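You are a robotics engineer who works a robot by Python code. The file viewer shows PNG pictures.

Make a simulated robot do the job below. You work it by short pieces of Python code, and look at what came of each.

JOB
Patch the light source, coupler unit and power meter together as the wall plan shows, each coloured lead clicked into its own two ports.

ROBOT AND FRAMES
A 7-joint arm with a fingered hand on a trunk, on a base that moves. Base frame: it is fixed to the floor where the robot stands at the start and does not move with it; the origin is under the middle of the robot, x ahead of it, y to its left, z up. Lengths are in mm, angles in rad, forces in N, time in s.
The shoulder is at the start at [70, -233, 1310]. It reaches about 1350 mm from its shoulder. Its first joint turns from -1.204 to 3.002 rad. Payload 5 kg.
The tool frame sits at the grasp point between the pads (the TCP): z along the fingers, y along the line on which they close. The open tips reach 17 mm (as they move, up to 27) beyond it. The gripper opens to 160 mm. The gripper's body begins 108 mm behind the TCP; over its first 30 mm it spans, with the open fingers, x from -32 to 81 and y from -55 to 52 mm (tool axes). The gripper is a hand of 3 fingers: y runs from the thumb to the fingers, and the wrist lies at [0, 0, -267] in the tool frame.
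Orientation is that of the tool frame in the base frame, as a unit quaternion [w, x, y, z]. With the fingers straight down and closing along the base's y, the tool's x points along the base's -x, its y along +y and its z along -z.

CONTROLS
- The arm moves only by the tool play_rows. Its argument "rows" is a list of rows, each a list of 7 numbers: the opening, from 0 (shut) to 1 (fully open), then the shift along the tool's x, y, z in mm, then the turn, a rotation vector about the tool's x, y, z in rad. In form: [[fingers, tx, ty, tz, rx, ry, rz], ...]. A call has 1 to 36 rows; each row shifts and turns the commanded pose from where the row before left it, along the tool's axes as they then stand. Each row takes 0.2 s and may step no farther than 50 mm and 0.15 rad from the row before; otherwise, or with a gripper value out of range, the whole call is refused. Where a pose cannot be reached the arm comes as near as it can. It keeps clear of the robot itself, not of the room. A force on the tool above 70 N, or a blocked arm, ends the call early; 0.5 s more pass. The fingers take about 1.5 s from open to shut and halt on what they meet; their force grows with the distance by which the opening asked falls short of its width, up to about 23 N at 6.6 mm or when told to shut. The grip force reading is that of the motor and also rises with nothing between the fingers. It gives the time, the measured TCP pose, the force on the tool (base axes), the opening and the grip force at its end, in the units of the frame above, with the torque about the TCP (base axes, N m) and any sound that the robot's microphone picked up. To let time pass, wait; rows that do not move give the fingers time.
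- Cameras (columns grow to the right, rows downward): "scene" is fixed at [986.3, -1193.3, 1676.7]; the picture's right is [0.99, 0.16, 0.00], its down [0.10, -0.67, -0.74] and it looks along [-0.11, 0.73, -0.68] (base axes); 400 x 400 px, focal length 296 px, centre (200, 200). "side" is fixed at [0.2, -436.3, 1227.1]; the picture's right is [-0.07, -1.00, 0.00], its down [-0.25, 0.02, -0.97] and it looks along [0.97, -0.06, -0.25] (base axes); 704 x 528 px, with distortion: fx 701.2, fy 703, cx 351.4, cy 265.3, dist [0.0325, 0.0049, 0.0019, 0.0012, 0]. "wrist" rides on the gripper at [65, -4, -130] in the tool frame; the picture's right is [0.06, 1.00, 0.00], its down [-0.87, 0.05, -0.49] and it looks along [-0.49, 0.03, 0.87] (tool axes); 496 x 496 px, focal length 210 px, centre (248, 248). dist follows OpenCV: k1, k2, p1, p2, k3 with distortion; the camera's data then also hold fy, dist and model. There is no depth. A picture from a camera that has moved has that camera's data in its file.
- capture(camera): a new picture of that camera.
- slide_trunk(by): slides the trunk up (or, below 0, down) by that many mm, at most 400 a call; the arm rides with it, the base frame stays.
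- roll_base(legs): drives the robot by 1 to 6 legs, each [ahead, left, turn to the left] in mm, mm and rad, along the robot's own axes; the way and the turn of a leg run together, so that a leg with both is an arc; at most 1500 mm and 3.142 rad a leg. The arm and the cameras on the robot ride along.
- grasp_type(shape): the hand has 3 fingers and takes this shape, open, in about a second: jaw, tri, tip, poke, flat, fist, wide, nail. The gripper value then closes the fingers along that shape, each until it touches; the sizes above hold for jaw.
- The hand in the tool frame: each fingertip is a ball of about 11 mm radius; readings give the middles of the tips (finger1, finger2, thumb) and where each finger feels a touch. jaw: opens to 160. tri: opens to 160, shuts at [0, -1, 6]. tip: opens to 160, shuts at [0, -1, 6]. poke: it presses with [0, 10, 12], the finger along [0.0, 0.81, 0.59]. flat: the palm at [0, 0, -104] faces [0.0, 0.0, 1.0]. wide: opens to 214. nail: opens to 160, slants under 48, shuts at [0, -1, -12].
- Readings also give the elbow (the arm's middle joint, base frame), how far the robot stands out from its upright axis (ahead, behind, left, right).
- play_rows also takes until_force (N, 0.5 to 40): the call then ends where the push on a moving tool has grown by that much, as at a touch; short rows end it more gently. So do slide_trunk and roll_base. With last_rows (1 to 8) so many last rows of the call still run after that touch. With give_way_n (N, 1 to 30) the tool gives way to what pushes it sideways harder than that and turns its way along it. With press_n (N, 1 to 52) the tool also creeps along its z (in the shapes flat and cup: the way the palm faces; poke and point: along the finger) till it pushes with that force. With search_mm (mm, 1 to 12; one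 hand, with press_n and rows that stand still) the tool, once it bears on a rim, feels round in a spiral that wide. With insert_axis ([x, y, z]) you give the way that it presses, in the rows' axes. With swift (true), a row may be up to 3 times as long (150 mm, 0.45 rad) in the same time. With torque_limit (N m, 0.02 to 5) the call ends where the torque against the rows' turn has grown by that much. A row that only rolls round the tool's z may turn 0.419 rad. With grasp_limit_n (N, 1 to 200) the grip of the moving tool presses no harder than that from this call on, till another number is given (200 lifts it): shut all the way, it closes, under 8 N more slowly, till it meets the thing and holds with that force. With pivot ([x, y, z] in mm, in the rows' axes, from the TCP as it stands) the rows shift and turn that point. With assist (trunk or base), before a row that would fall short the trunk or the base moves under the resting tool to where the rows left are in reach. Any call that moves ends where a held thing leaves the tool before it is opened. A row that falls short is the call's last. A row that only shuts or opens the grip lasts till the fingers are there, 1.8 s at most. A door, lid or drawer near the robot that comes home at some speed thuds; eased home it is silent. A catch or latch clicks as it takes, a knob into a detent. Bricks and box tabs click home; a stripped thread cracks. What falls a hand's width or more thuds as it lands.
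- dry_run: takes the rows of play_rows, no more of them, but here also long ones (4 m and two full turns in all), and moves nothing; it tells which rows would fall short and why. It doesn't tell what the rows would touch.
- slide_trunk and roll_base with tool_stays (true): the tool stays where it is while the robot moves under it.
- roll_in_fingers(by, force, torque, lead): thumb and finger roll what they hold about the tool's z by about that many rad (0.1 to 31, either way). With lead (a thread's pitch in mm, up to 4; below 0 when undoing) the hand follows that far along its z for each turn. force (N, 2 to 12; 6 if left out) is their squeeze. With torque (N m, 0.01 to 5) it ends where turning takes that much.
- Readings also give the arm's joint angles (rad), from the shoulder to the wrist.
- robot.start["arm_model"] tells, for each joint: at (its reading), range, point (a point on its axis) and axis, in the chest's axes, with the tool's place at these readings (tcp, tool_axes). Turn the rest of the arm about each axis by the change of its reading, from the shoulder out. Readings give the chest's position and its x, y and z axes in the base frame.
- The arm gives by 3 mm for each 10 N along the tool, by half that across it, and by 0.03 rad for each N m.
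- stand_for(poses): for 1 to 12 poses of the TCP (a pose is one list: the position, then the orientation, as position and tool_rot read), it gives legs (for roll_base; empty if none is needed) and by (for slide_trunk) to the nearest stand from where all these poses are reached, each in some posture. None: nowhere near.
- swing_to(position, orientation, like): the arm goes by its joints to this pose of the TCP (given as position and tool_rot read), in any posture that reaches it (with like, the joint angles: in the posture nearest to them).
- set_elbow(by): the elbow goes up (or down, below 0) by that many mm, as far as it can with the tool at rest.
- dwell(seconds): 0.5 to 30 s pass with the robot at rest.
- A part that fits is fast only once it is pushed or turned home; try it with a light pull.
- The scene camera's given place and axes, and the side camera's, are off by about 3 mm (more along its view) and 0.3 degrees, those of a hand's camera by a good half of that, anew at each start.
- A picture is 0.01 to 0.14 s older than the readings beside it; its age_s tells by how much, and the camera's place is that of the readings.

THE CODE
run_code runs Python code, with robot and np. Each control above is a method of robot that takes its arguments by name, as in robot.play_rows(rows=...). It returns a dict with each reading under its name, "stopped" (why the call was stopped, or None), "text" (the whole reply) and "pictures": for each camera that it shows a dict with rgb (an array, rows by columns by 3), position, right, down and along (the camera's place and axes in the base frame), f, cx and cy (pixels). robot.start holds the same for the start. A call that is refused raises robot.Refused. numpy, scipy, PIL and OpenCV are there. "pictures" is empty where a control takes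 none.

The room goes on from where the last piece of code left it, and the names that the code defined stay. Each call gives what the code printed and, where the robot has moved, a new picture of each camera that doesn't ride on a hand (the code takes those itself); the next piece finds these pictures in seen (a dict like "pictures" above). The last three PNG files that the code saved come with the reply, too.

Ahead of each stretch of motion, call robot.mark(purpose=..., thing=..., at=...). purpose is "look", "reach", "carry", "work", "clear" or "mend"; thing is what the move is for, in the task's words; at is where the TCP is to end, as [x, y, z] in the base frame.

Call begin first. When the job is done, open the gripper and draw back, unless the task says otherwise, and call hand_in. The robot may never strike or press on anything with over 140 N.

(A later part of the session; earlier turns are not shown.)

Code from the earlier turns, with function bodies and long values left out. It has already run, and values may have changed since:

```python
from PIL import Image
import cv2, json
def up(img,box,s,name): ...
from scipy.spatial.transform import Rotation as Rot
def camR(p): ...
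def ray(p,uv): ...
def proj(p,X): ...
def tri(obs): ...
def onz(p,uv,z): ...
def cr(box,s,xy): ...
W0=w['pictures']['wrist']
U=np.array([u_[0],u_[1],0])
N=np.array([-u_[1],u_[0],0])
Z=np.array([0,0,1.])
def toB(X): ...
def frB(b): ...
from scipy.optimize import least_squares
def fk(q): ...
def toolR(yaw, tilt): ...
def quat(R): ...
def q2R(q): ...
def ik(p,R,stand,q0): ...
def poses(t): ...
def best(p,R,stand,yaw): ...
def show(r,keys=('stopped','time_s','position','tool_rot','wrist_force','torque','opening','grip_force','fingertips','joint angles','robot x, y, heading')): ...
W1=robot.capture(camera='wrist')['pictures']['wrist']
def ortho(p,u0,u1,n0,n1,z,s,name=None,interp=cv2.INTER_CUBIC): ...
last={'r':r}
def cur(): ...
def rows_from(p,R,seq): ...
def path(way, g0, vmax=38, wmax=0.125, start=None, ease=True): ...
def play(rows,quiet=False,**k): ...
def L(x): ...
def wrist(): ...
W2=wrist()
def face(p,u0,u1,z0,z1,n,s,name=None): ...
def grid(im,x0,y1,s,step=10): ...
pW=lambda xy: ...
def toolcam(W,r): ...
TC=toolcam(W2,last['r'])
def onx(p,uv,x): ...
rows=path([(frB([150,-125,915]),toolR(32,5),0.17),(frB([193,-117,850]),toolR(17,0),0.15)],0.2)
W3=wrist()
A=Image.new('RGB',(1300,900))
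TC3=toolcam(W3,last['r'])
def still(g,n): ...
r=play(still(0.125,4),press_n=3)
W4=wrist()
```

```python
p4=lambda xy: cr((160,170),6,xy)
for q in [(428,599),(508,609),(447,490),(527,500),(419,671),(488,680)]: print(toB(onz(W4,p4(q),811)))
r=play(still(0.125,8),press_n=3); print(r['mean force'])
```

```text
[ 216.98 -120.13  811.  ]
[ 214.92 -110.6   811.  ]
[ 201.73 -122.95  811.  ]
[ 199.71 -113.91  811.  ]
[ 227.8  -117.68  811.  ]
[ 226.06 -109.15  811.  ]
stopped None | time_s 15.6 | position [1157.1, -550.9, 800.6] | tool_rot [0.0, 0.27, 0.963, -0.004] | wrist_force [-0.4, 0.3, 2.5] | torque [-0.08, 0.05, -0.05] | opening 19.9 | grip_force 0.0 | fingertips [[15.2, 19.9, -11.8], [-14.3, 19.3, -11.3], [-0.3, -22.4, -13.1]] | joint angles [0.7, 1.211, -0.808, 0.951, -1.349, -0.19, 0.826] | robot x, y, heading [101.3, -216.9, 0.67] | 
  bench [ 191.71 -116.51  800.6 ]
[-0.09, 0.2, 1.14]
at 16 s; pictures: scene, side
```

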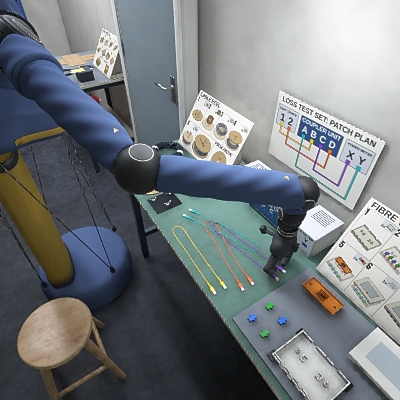

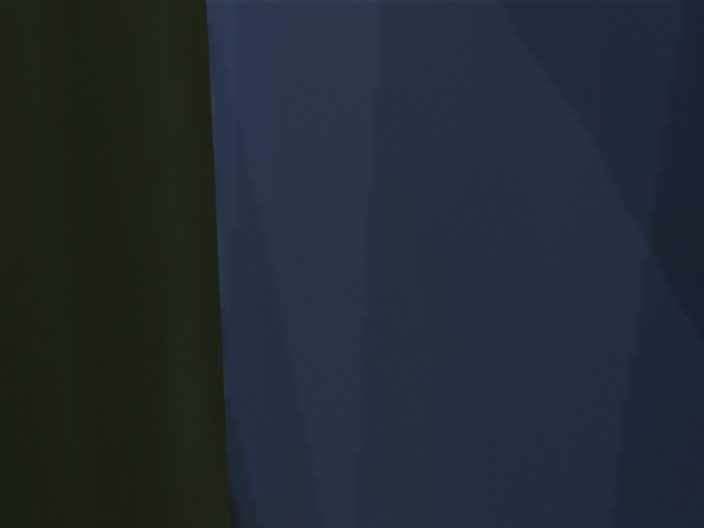

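```python
W5=wrist()
r=play(still(0,3),press_n=3,grasp_limit_n=5); print(r['text'])
W6=wrist()
def pair(Ws,box=(195,195,295,300),s=6,name='a.png'):
    w_,h_=(box[2]-box[0])*s,(box[3]-box[1])*s
    A=Image.new('RGB',(w_*len(Ws),h_))
    for i,W in enumerate(Ws): A.paste(Image.fromarray(W['rgb']).crop(box).resize((w_,h_),Image.BICUBIC),(i*w_,0))
    A.save(name)
pair([W5,W6],s=7)
```

```text
stopped None | time_s 17.6 | position [1156.8, -552.3, 799.4] | tool_rot [0.0, 0.27, 0.963, -0.003] | wrist_force [0.3, 0.1, 0.8] | torque [-0.11, 0.02, -0.02] | opening 0.0 | grip_force 5.0 | fingertips [[14.9, 8.8, -12.5], [-14.4, 8.6, -12.0], [0.6, -14.5, -13.0]] | joint angles [0.7, 1.21, -0.808, 0.948, -1.347, -0.188, 0.822] | robot x, y, heading [101.3, -216.9, 0.67] | 
  bench [ 192.56 -117.66  799.4 ]
time_s: 17.6
position: [1156.8, -552.3, 799.4]
tool_rot: [0.0, 0.27, 0.963, -0.003]
wrist_force: [0.3, 0.1, 0.8]
mean force: [-0.24, 0.38, 1.59]
torque: [-0.11, 0.02, -0.02]
opening: 0.0
grip_force: 5.0
shape: nail
fingertips: [[14.9, 8.8, -12.5], [-14.4, 8.6, -12.0], [0.6, -14.5, -13.0]]
touch: [[15.1, 1.4, -3.1], [-14.8, 0.9, -8.2], [-4.8, -6.8, -3.7]]
joint angles: [0.7, 1.21, -0.808, 0.948, -1.347, -0.188, 0.822]
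elbow: [750.9, -656.4, 1267.5]
joints allow a turn about the tool's z of: [2.269, -4.014]
trunk travel left (down, up): [-809.0, 131.0]
robot x, y, heading: [101.3, -216.9, 0.67]
stands out: [698.0, 280.0, 280.0, 1006.0]
chest position: [112.4, -219.7, 1419.9]
chest axes: [[0.7831, 0.6218, -0.0029], [-0.6218, 0.7831, 0.0068], [0.0065, -0.0035, 1.0]]
at 18 s; pictures: scene, side, a.png
```

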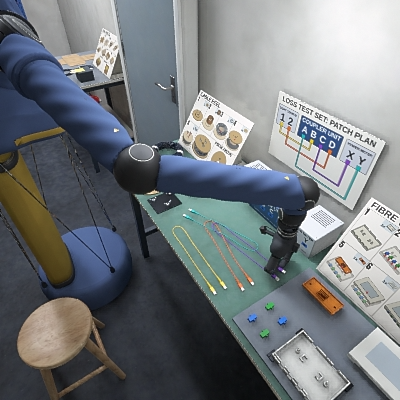

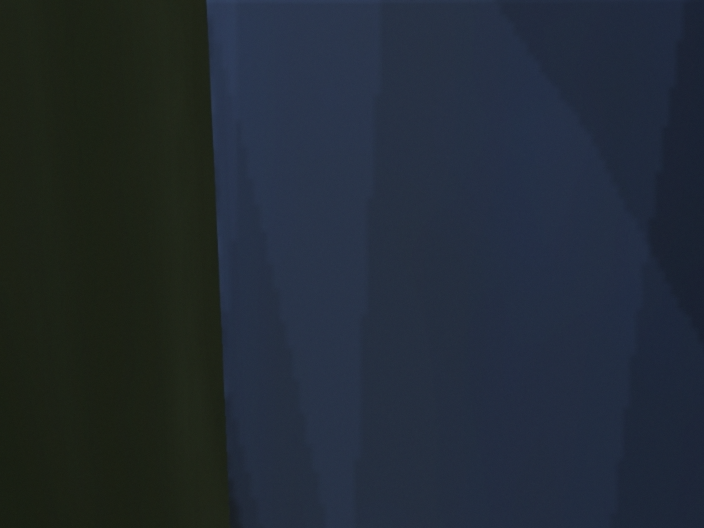

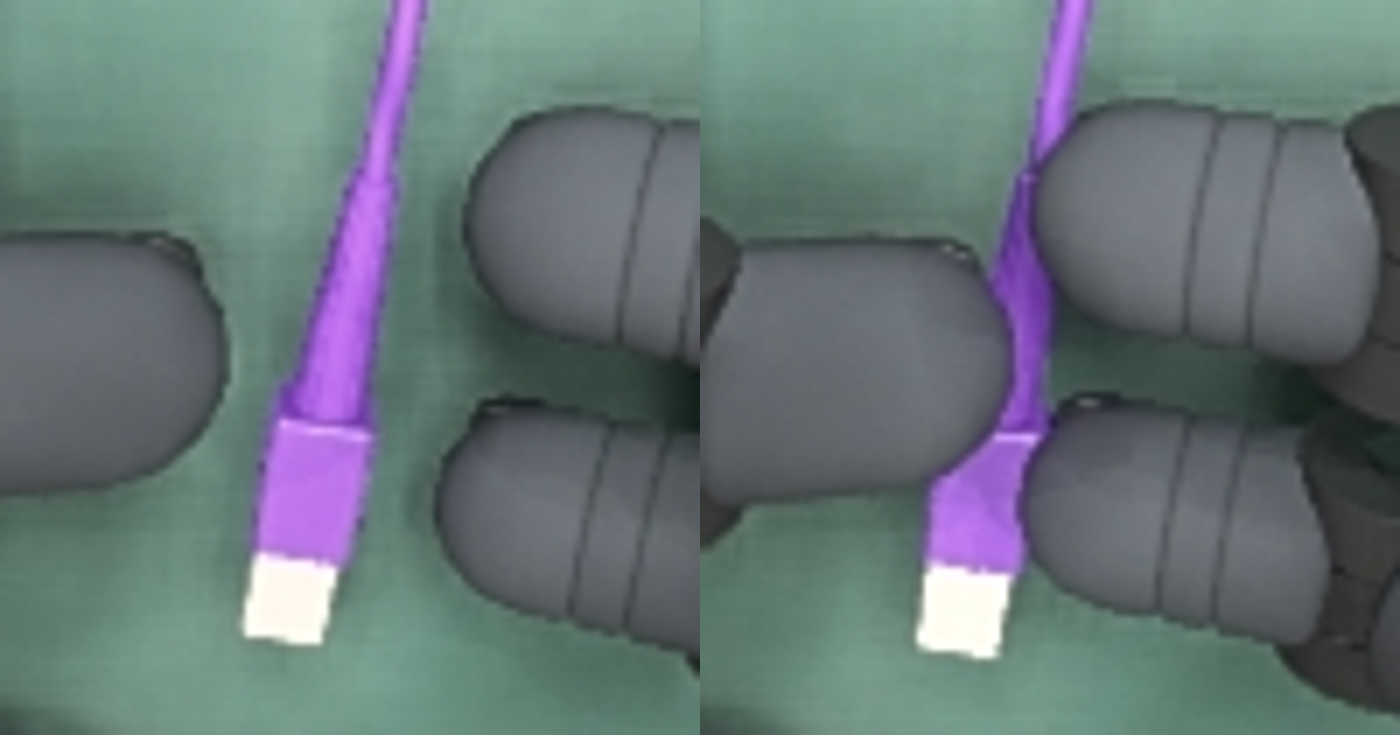

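```python
robot.mark(purpose='carry',thing='purple lead, first plug, to port C',at=L(frB([23,-45,845])))
r=play(still(0,2)+[[0,0,0,-8,0,0,0]]*4,grasp_limit_n=15); print(r.get('touch'))
W7=wrist(); pair([W6,W7],s=7)
up(W7['rgb'],(0,0,496,496),2,'b.png')
```

```text
stopped None | time_s 19.3 | position [1158.4, -552.4, 831.5] | tool_rot [0.0, 0.269, 0.963, -0.001] | wrist_force [0.7, -0.1, -0.2] | torque [0.01, 0.02, -0.01] | opening 0.0 | grip_force 14.8 | fingertips [[14.5, 7.9, -12.7], [-14.4, 8.6, -12.0], [0.6, -14.5, -13.0]] | joint angles [0.716, 1.239, -0.792, 0.993, -1.388, -0.188, 0.85] | robot x, y, heading [101.3, -216.9, 0.67] | 
  bench [ 193.7  -116.53  831.5 ]
[[12.9, -0.3, -2.5], [-13.3, 0.5, -5.2], [-4.2, -6.4, -3.3]]
at 19 s; pictures: scene, side, a.png, b.png
```

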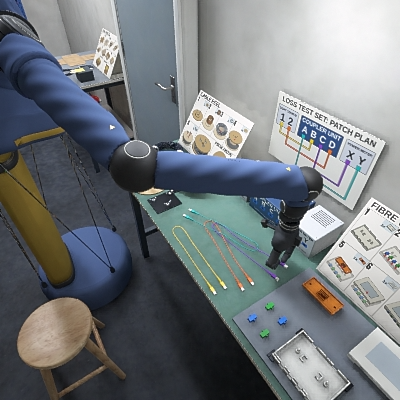

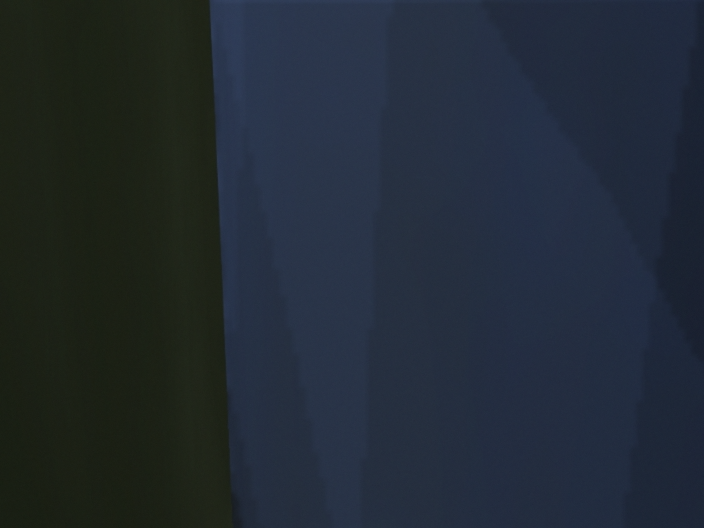

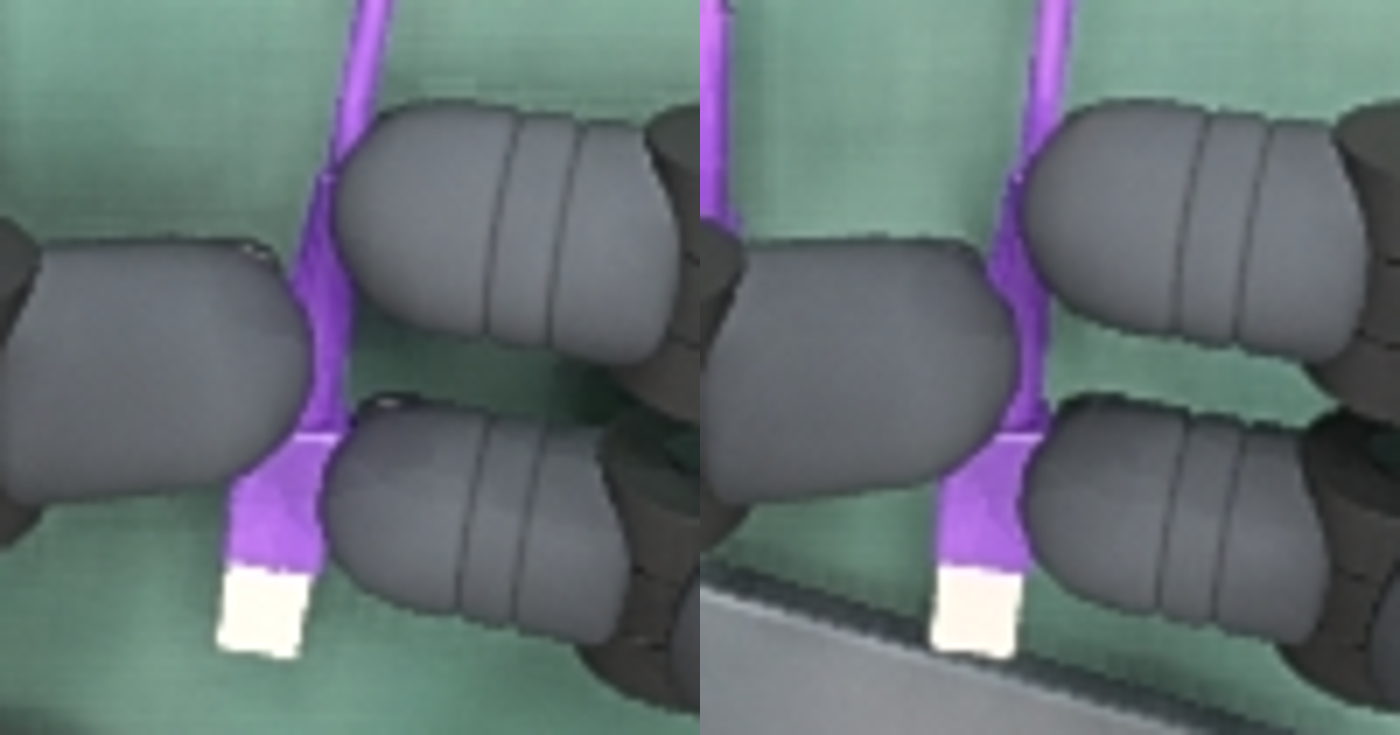

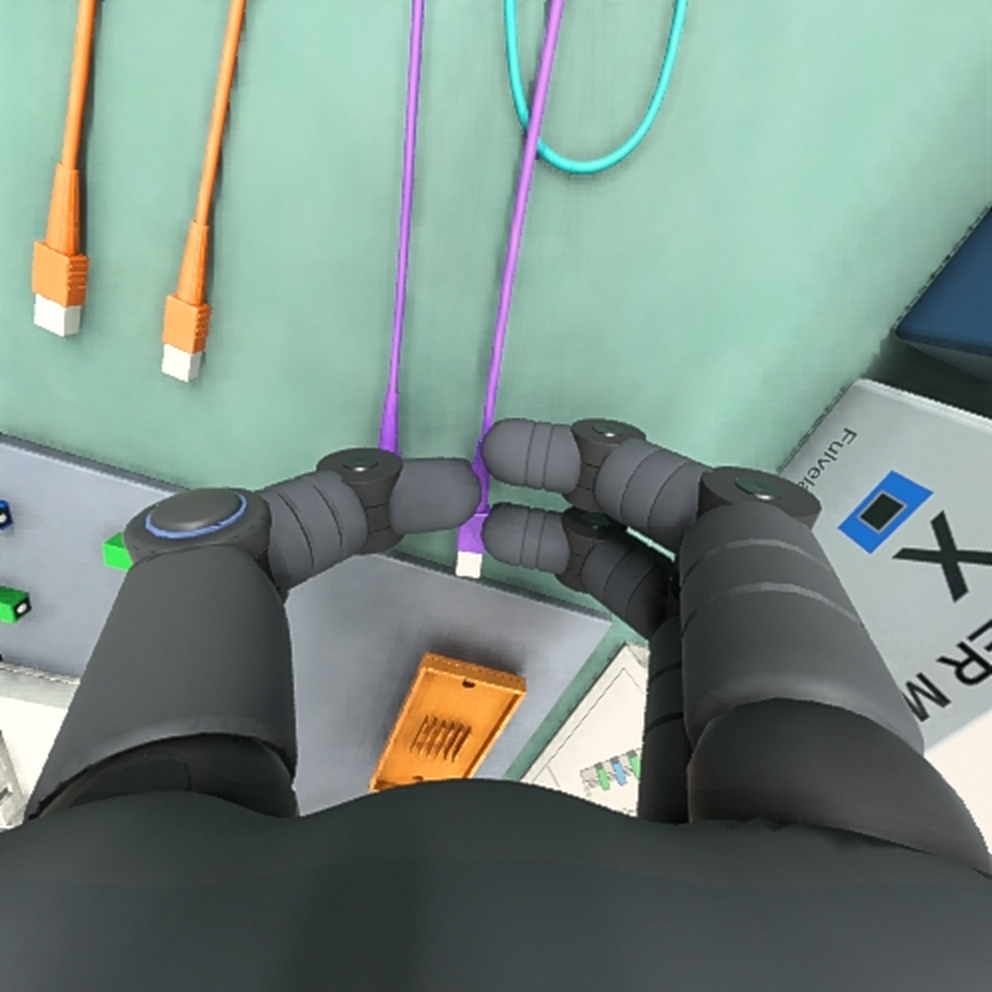

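```python
# fixed camera-in-tool model
Rtc=camR(TC3); print(Rtc, camR(TC))
TCs=[toolcam(W0,robot.start)['position'],TC['position'],TC3['position'],toolcam(W7,last['r'])['position']]
print(np.array(TCs)); ptc=np.mean(TCs,0)
Rtc=Rot.from_matrix(np.array([camR(toolcam(W0,robot.start)),camR(TC),camR(TC3),camR(toolcam(W7,last['r']))])).mean().as_matrix()
ptc=np.array([65.6,-3.5,-130.3])
def tcam(W): return dict(rgb=W['rgb'],position=ptc,right=Rtc[0],down=Rtc[1],along=Rtc[2],f=W['f'],cx=W['cx'],cy=W['cy'])
def toolpose_from_cam(W):
    R=camR(W).T@Rtc; return W['position']-R@ptc,R
def tortho(W,z,s=12,f0=-25,f1=50,y0=-20,y1=20):
    # picture x = forward (-tool x), picture up = tool +y
    fs=np.arange(f0,f1,1/s)+.5/s; ys=np.arange(y1,y0,-1/s)-.5/s
    ff,yy=np.meshgrid(fs,ys); X=np.stack([-ff,yy,np.full_like(ff,z)],-1)
    uv=proj(tcam(W),X.reshape(-1,3)).reshape(ff.shape+(2,)).astype(np.float32)-.5
    return grid(cv2.remap(W['rgb'],uv[...,0],uv[...,1],cv2.INTER_CUBIC),f0,y1,s,5)
for W in (W4,W5,W6,W7): print(toB(toolpose_from_cam(W)[0]))
Image.fromarray(np.vstack([tortho(W6,-10.5,14),tortho(W7,-10.5,14)])).save('a.png')
def port_uz(W,u0,z0=850,n=0,s=8,dbg=False):
    im=face(W,u0-18,u0+18,z0-12,z0+12,n,s).astype(float)
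    # flange: bright saturated blue; hole: dark
    R_,G_,B_=im[...,0],im[...,1],im[...,2]
    f=B_-0.8*R_
    best=None
    T=np.zeros((19*s,28*s),np.float32); 
    bg=np.median(np.r_[f[:,:2*s].ravel(),f[:,-2*s:].ravel()]); fl=np.percentile(f,92); ho=np.median(f[10*s:14*s,16*s:20*s]); ho=min(ho,np.percentile(f,5))
    T[:]=bg; T[2*s:17*s,2*s:26*s]=fl; T[int(5.1*s):int(13.9*s),int(8.8*s):int(19.2*s)]=ho
    T=cv2.GaussianBlur(T,(0,0),0.7*s)
    m=cv2.matchTemplate(f.astype(np.float32),T,cv2.TM_CCOEFF_NORMED); j,i=np.unravel_index(m.argmax(),m.shape)
    return u0-18+i/s+14, z0+12-j/s-9.5, float(m.max())
PU=dict(zip('12ABCDXY',[-198,-152,-69,-23,23,69,152,198]))
for nm,W,ks in (('W1',W1,'12ABCDXY'),('W2',W2,'2XY'),('W7',W7,'X'),('W6',W6,'X'),('W4',W4,'X')):
    print(nm,toB(W['position']))
    for k in ks: print('  ',k,np.array(port_uz(W,PU[k]+1)))
```

```text
[[ 0.06  1.   -0.  ]
 [-0.87  0.05 -0.49]
 [-0.49  0.03  0.87]] [[ 0.06  1.   -0.  ]
 [-0.87  0.05 -0.49]
 [-0.49  0.03  0.87]]
[[  66.46   -3.1  -129.27]
 [  64.94   -2.57 -131.09]
 [  66.21   -4.03 -130.79]
 [  67.6    -3.96 -130.23]]
[ 191.58 -117.56  804.99]
[ 190.58 -115.63  801.49]
[ 192.75 -115.89  799.12]
[ 192.09 -117.72  831.48]
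W1 [ -83.71 -319.47 1272.5 ]
   1 [-194.62  851.75    0.72]
   2 [-149.    852.12    0.74]
   A [-66.75 852.     0.76]
   B [-21.   851.62   0.73]
   C [ 24.62 851.75   0.75]
   D [ 70.38 851.38   0.78]
   X [152.38 852.5    0.65]
   Y [198.12 852.38   0.63]
W2 [   4.05 -242.2  1054.4 ]
   2 [-149.62  850.5     0.91]
   X [152.   850.38   0.84]
   Y [197.62 850.38   0.82]
W7 [ 130.21 -140.27  961.7 ]
   X [152.38 847.5    0.92]
W6 [ 130.94 -138.25  929.4 ]
   X [153.   847.5    0.52]
W4 [ 129.84 -139.94  935.3 ]
   X [152.88 847.5    0.69]
at 19 s; pictures: a.png
```

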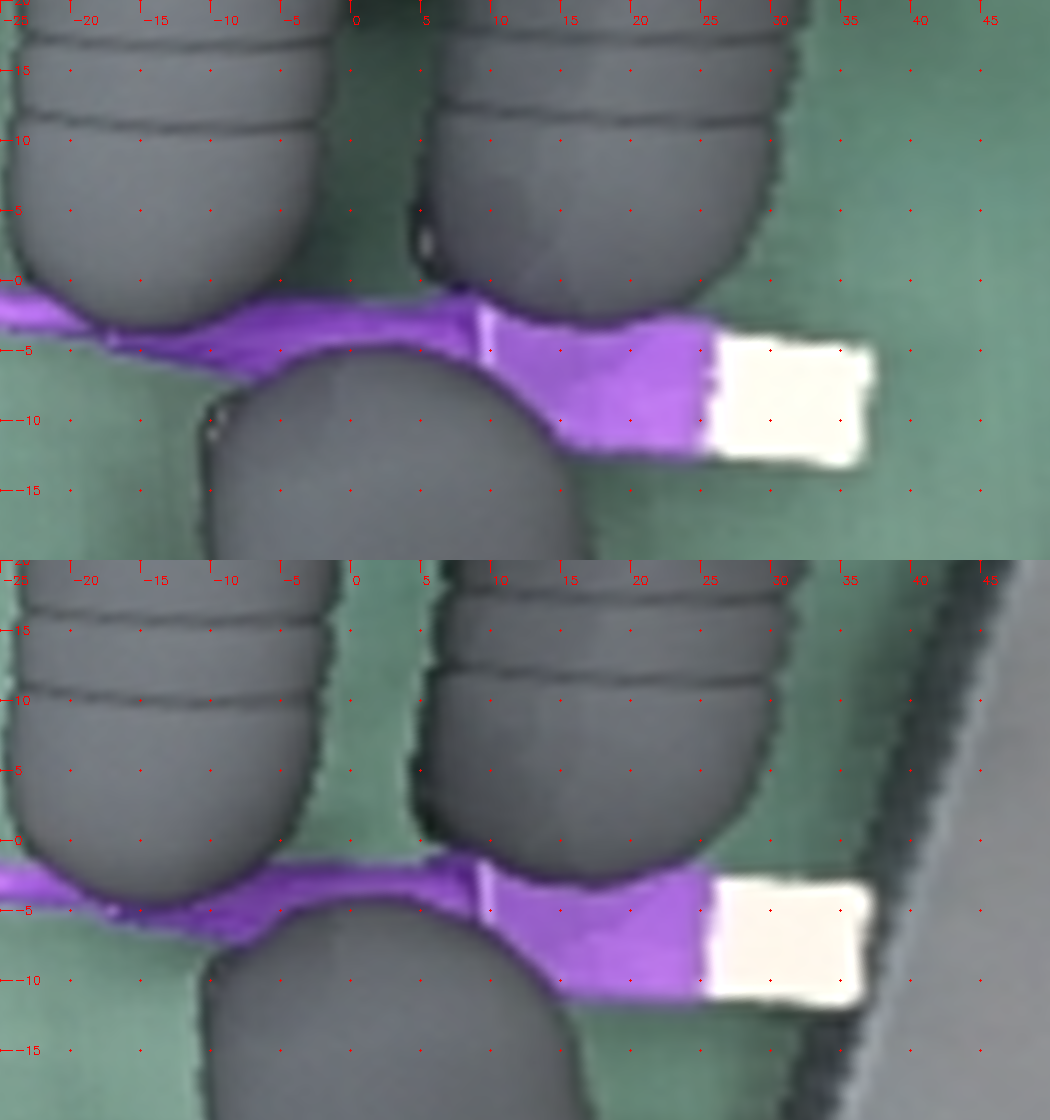

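```python
def port_uz(W,u0,z0=849,n=2,s=8,m_=6):
    im=face(W,u0-14-m_,u0+14+m_,z0-9.5-m_,z0+9.5+m_,n,s).astype(float)
    f=im[...,2]-0.8*im[...,0]
    T=np.zeros((19*s,28*s),np.float32)
    bg=np.median(np.r_[f[:,:2*s].ravel(),f[:,-2*s:].ravel(),f[-2*s:].ravel()]); fl=np.percentile(f,93); ho=np.percentile(f,4)
    T[:]=bg; T[2*s:17*s,2*s:26*s]=fl; T[int(5.1*s):-int(5.1*s),int(8.8*s):-int(8.8*s)]=ho
    T=cv2.GaussianBlur(T,(0,0),0.7*s)
    m=cv2.matchTemplate(f.astype(np.float32),T,cv2.TM_CCOEFF_NORMED); j,i=np.unravel_index(m.argmax(),m.shape)
    return u0-m_+i/s, z0+m_-j/s, float(m.max())
OBS=[]
def addobs(nm,W,ks,thr=.75):
    for k in ks:
        u,z,c=port_uz(W,PU[k]+1); print(nm,k,round(u,2),round(z,2),round(c,2))
        if c>thr: OBS.append((nm,W,k,proj(W,frB([u,2,z]))[0]))
addobs('W1',W1,'12ABCDXY',.6); addobs('W2',W2,'2XY'); addobs('W7',W7,'X'); addobs('W6',W6,'X'); addobs('W4',W4,'X')
def portB(k,x): return np.array([PU[k]+x[0],x[1]+x[3]*PU[k],x[2]+x[4]*PU[k]])
def fitports():
    names=sorted({o[0] for o in OBS})
    def res(x):
        out=[]
        for nm,W,k,uv in OBS:
            d=x[5+3*names.index(nm):][:3]; out+=list((proj(W,frB(portB(k,x))-d)[0]-uv)/.2)
        return np.r_[out,x[5:]/.6,x[4]/.002]
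    s=least_squares(res,np.r_[1,2,849,0,0,np.zeros(3*len(names))]); J=s.jac
    print('fit',s.x[:3],s.x[3:5]*1000,'sd',np.sqrt(np.diag(np.linalg.inv(J.T@J)))[:3],'rms',np.sqrt(np.mean(s.fun**2)))
    return s.x[:5]
PX=fitports()
```

```text
W1 1 -195.38 849.12 0.72
W1 2 -149.5 849.38 0.74
W1 A -66.62 849.38 0.77
W1 B -20.62 849.0 0.73
W1 C 25.38 849.12 0.75
W1 D 71.38 848.75 0.77
W1 X 153.88 849.88 0.65
W1 Y 199.88 849.75 0.63
W2 2 -151.0 848.88 0.91
W2 X 153.25 848.75 0.84
W2 Y 199.12 848.75 0.82
W7 X 152.75 845.25 0.97
W6 X 153.25 846.25 0.51
W4 X 153.12 845.75 0.71
fit [  1.35   1.53 848.11] [ 0.29 -0.72] sd [0.37 0.47 0.46] rms 0.7934142805433292
at 19 s; pictures: none, as the robot has not moved
```

```python
def hand_for(tipB,inh,pitch=0.):
    # inh=(forward,y,z of nose-tip centre in the tool, yaw delta deg)
    R=toolR(90+inh[3],0)
    if pitch: R=Rot.from_rotvec(U*np.radians(pitch)).as_matrix()@R
    return frB(tipB)-R@np.array([-inh[0],inh[1],inh[2]]),R
inh=(37.5,-7.6,-6.1,4.7)
p,R=hand_for([24.3,1.5-18,848.5],inh); print(toB(p))
rows=path([(frB([125,-105,852]),toolR(50,0),0),(frB([35,-78,848]),toolR(88,0),0),(p,R,0)],0,vmax=28,wmax=.11)
print(len(rows),robot.dry_run(rows=rows)['text'])
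r=play(rows); print(r.get('touch'))
W8=wrist(); up(W8['rgb'],(0,0,496,496),2,'b.png'); pair([W7,W8],box=(195,205,295,325),s=7)
```

```text
[ 19.8 -54.5 842.4]
14 every row is in reach
fingertips at the last pose, as now bent (base frame): [[1072.0, -386.0, 853.0], [1092.0, -363.0, 853.0], [1098.0, -390.0, 855.0]]
stopped None | time_s 22.4 | position [1087.8, -381.0, 842.1] | tool_rot [0.002, -0.393, 0.92, 0.0] | wrist_force [-0.5, 0.4, -0.2] | torque [-0.05, 0.01, -0.03] | opening 0.0 | grip_force 15.3 | fingertips [[14.5, 7.9, -12.7], [-14.4, 8.6, -12.0], [0.6, -14.5, -13.0]] | joint angles [0.864, 1.236, -1.042, 1.368, -1.372, -0.188, -0.082] | robot x, y, heading [101.3, -216.9, 0.67] | 
  bench [ 18.45 -56.1  842.1 ]
[[12.8, 0.3, -2.8], [-12.6, 0.8, -6.2], [-3.1, -6.0, -4.0]]
at 22 s; pictures: scene, side, b.png, a.png
```

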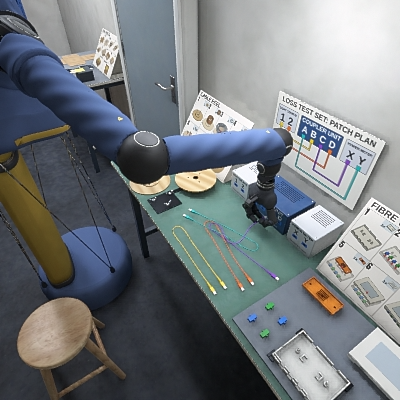

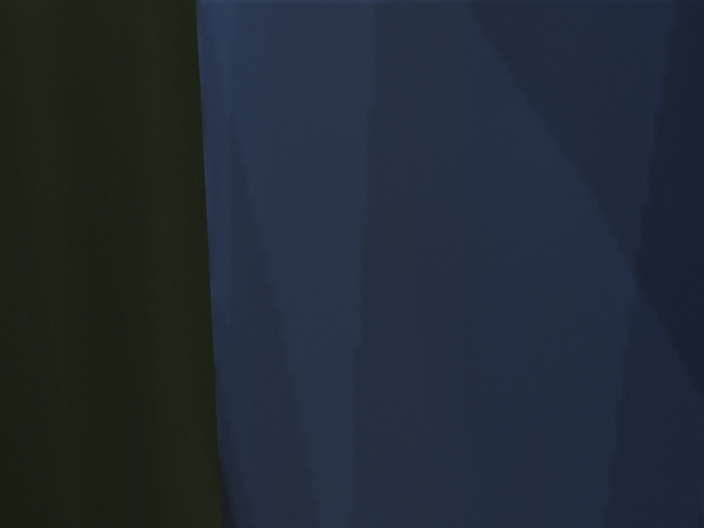

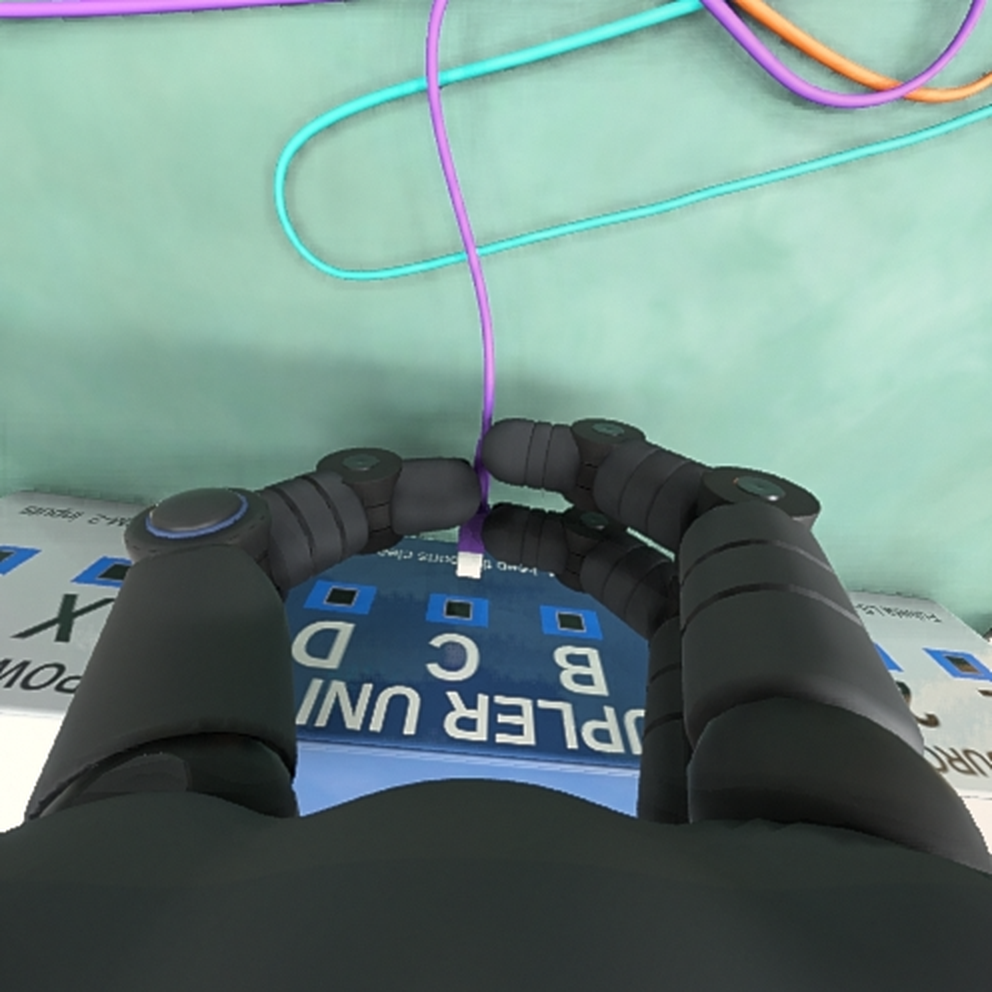

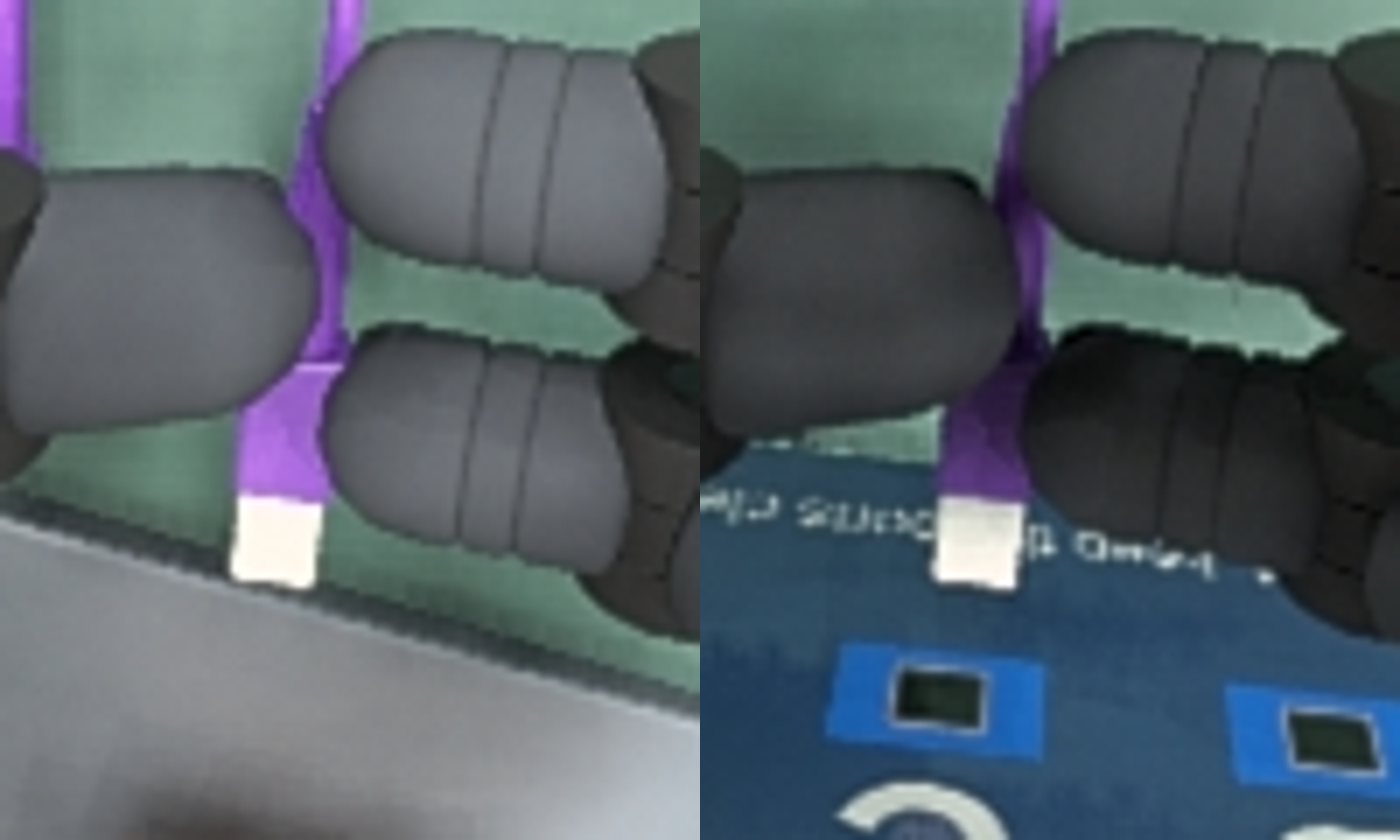

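```python
def locate(W,ks,k0,verbose=True):
    # port k0 in the bench frame as this picture has it, scale from the known port spacing
    obs=[]
    for k in ks:
        u,z,c=port_uz(W,PU[k]+1.3,n=1.5)
        if verbose: print(' ',k,round(u,2),round(z,2),round(c,2))
        if c>.8: obs.append((k,proj(W,frB([u,1.5,z]))[0]))
    def res(x): return np.r_[np.concatenate([(proj(W,frB([PU[k]+x[0],x[1],x[2]]))[0]-uv)/.15 for k,uv in obs]),(x[1]-PN)/1.0]
    s=least_squares(res,[1.3,1.5,848.5]); J=s.jac
    print('  port',k0,s.x+[PU[k0],0,0],'sd',np.sqrt(np.diag(np.linalg.inv(J.T@J))),'res',s.fun)
    return s.x+[PU[k0],0,0]
PN=1.5
pc=locate(W8,'1BCD','C')
def tipB(W,inh):
    p,R=toolpose_from_cam(W); a=R@np.array([-np.cos(np.radians(inh[3])),-np.sin(np.radians(inh[3])),0])
    return toB(p+R@np.array([-inh[0],inh[1],inh[2]])),np.degrees([np.arctan2(a@N,a@U),np.arcsin(a[2])])
Image.fromarray(np.vstack([tortho(W7,-10.5,14),tortho(W8,-10.5,14)])).save('a.png')
Image.fromarray(grid(face(W8,-40,90,825,875,1.5,10),-40,875,10)).save('b.png')
print(tipB(W8,inh), toB(toolpose_from_cam(W8)[0]))
```

```text
1 -193.45 850.5 0.78
  B -21.2 849.88 0.98
  C 24.18 849.62 0.97
  D 69.8 849.38 0.98
  port C [ 24.19   2.76 848.35] sd [0.07 0.23 0.22] res [ 0.56 -1.55 -0.35 -0.12 -0.18  1.48  1.26]
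(array([ 22.52, -17.21, 847.81]), array([90.02,  0.17])) [ 18.04 -55.19 841.6 ]
at 22 s; pictures: a.png, b.png
```

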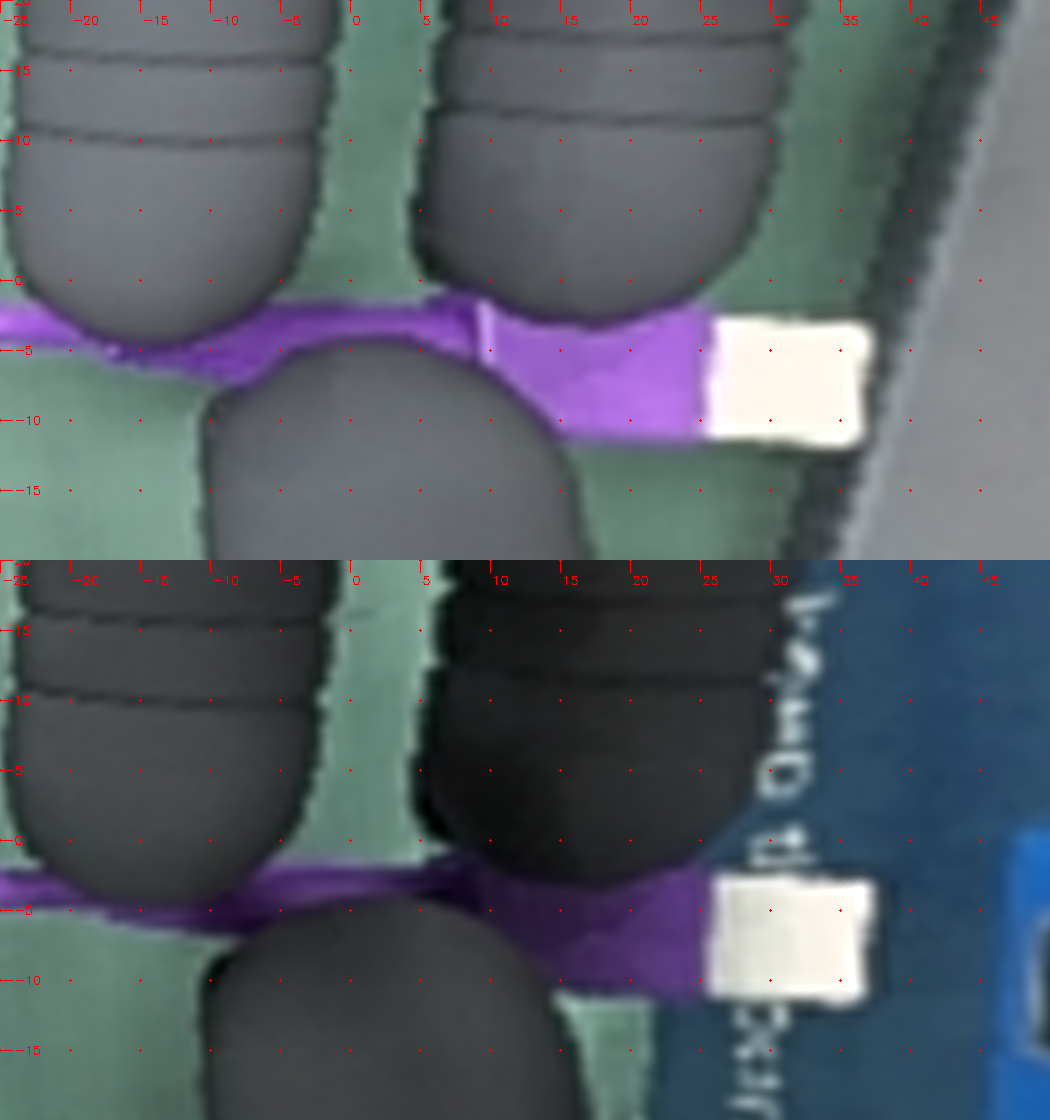

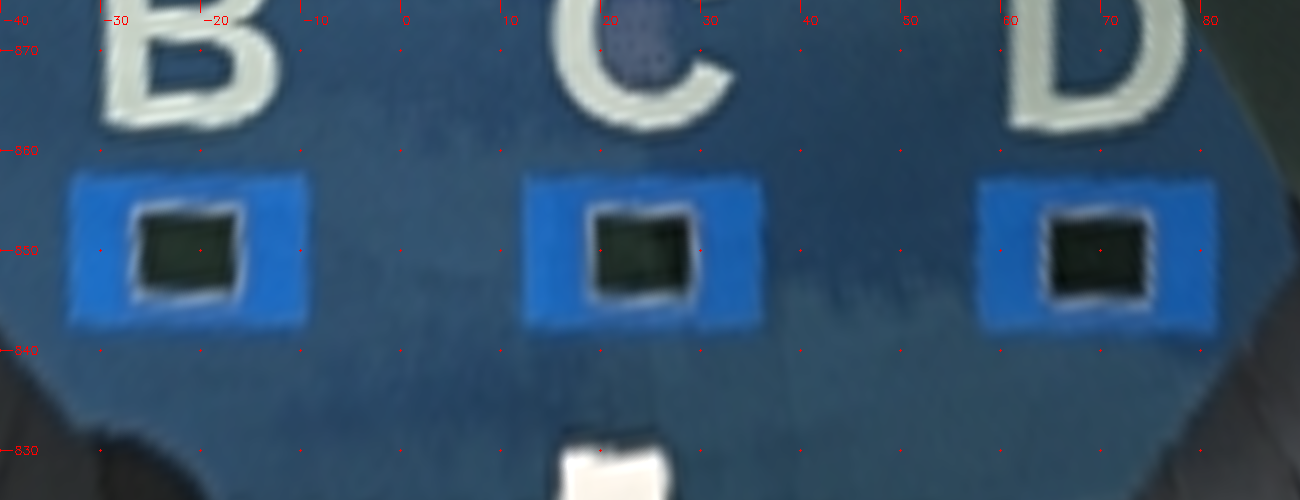

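```python
def drows(dB,n,g=0.,R=None,rot=None):
    R=cur()[1] if R is None else R
    t=R.T@(dB[0]*U+dB[1]*N+dB[2]*Z)/n
    rv=np.zeros(3) if rot is None else R.T@(rot[0]*U+rot[1]*N+rot[2]*Z)/n
    return [[float(g)]+L(t)+L(rv) for _ in range(n)]
inh=(37.2,-7.3,-6.5,4.5)
robot.mark(purpose='carry',thing='purple lead, first plug, to port C',at=L(frB([20,-36,842])))
r=play(drows([1.9,17.5,0.2],3))
W9=wrist(); pc=locate(W9,'BD','C'); print(tipB(W9,inh))
pair([W8,W9],box=(195,245,275,325),s=9)
```

```text
stopped None | time_s 23.5 | position [1102.5, -369.7, 843.0] | tool_rot [0.0, -0.391, 0.92, -0.003] | wrist_force [0.1, 0.5, 0.0] | torque [-0.03, 0.02, -0.03] | opening 0.0 | grip_force 15.0 | fingertips [[14.5, 7.9, -12.7], [-14.4, 8.6, -12.0], [0.6, -14.5, -13.0]] | joint angles [0.948, 1.208, -1.127, 1.323, -1.374, -0.178, -0.084] | robot x, y, heading [101.3, -216.9, 0.67] | 
  bench [ 19.7 -37.6 843. ]
  B -21.58 849.38 0.37
  D 68.68 849.12 0.42
Traceback (most recent call last):
  File "code22", line 10, in <module>
    W9=wrist(); pc=locate(W9,'BD','C'); print(tipB(W9,inh))
                   ~~~~~~^^^^^^^^^^^^^
  File "code21", line 10, in locate
    s=least_squares(res,[1.3,1.5,848.5]); J=s.jac
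  File "code21", line 9, in res
    def res(x): return np.r_[np.concatenate([(proj(W,frB([PU[k]+x[0],x[1],x[2]]))[0]-uv)/.15 for k,uv in obs]),(x[1]-PN)/1.0]
                             ~~~~~~~~~~~~~~^^^^^^^^^^^^^^^^^^^^^^^^^^^^^^^^^^^^^^^^^^^^^^^^^^^^^^^^^^^^^^^^^^^
ValueError: need at least one array to concatenate
at 23 s; pictures: scene, side
```

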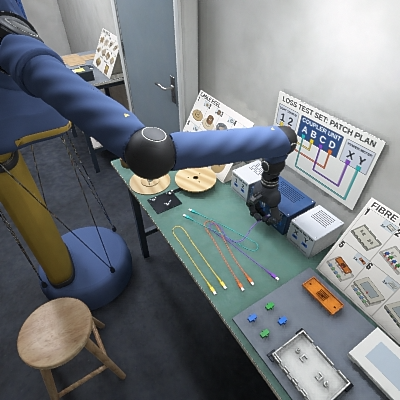

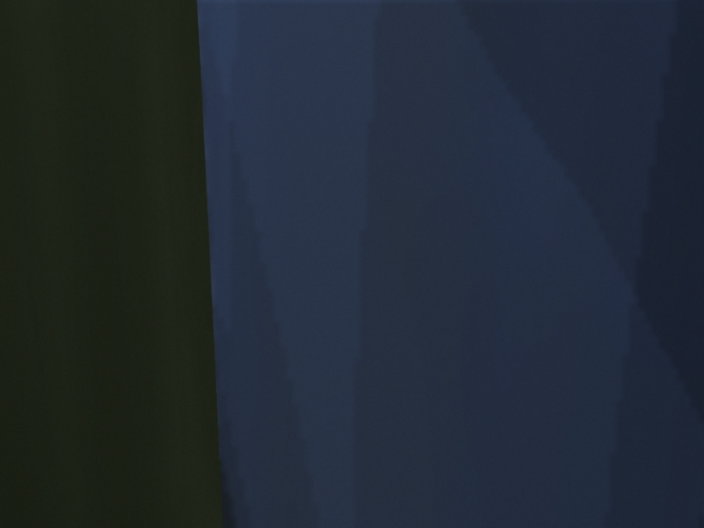

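```python
print(tipB(W9,inh))
pair([W8,W9],box=(195,245,275,325),s=9)
Image.fromarray(grid(face(W9,-10,60,830,870,2.7,16),-10,870,16,5)).save('b.png')
```

```text
(array([ 21.57,  -0.74, 848.72]), array([90.17, -0.15]))
at 23 s; pictures: a.png, b.png
```

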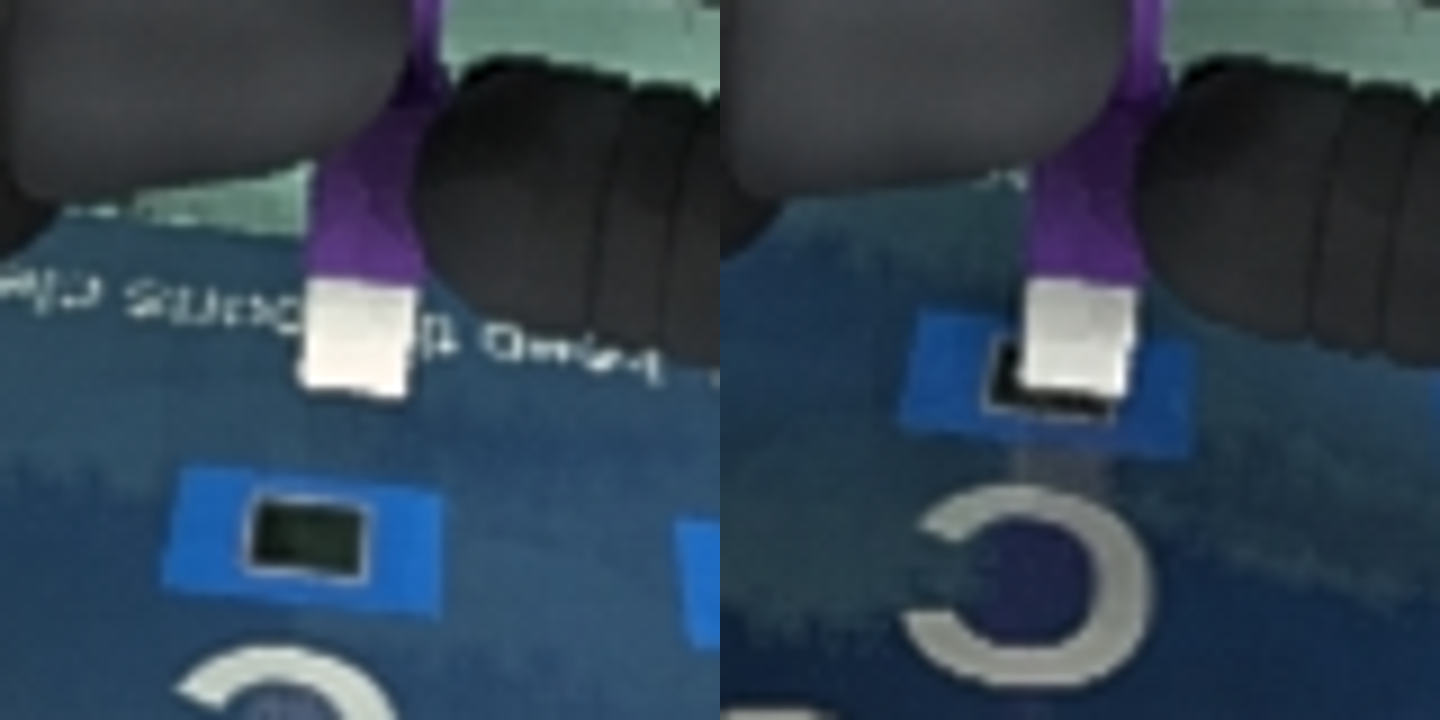

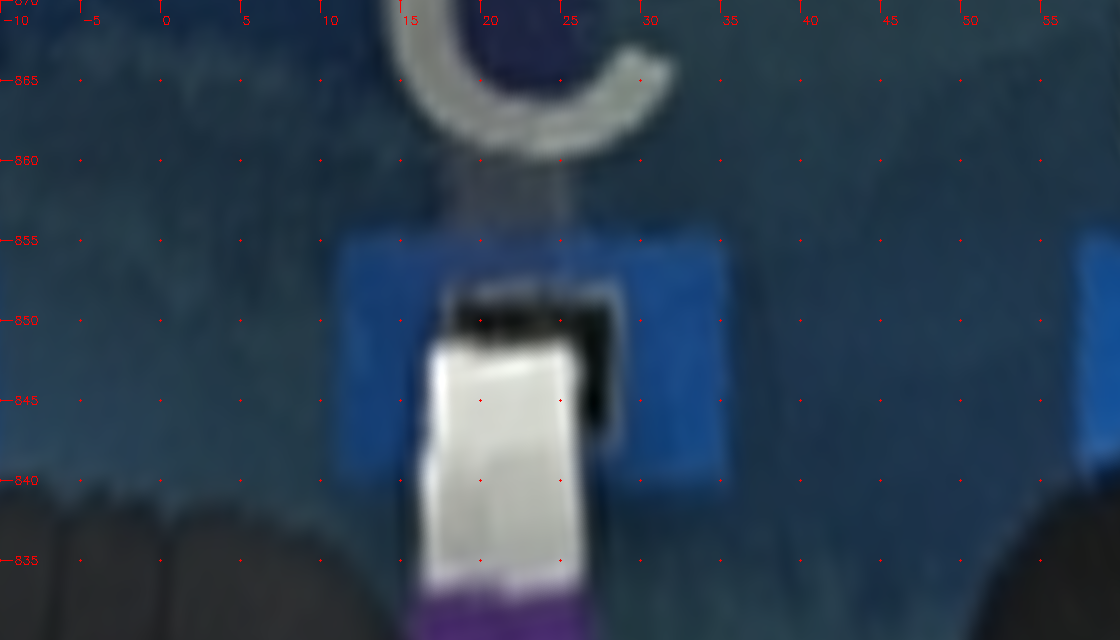

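```python
r=play(drows([1.7,1.0,0],1))
W10=wrist(); print(tipB(W10,inh))
Image.fromarray(grid(face(W10,-10,60,830,870,2.7,16),-10,870,16,5)).save('b.png')
```

```text
stopped None | time_s 23.9 | position [1105.4, -371.8, 842.6] | tool_rot [-0.001, -0.393, 0.92, -0.002] | wrist_force [-0.3, -0.8, -0.4] | torque [-0.01, -0.02, 0.01] | opening 0.0 | grip_force 15.3 | fingertips [[14.5, 7.9, -12.7], [-14.4, 8.6, -12.0], [0.6, -14.5, -13.0]] | joint angles [0.949, 1.206, -1.127, 1.314, -1.375, -0.176, -0.091] | robot x, y, heading [101.3, -216.9, 0.67] | 
  bench [ 23.19 -36.81 842.6 ]
(array([ 25.45,   2.21, 848.62]), array([90.2, -0.2]))
at 24 s; pictures: scene, side, b.png
```

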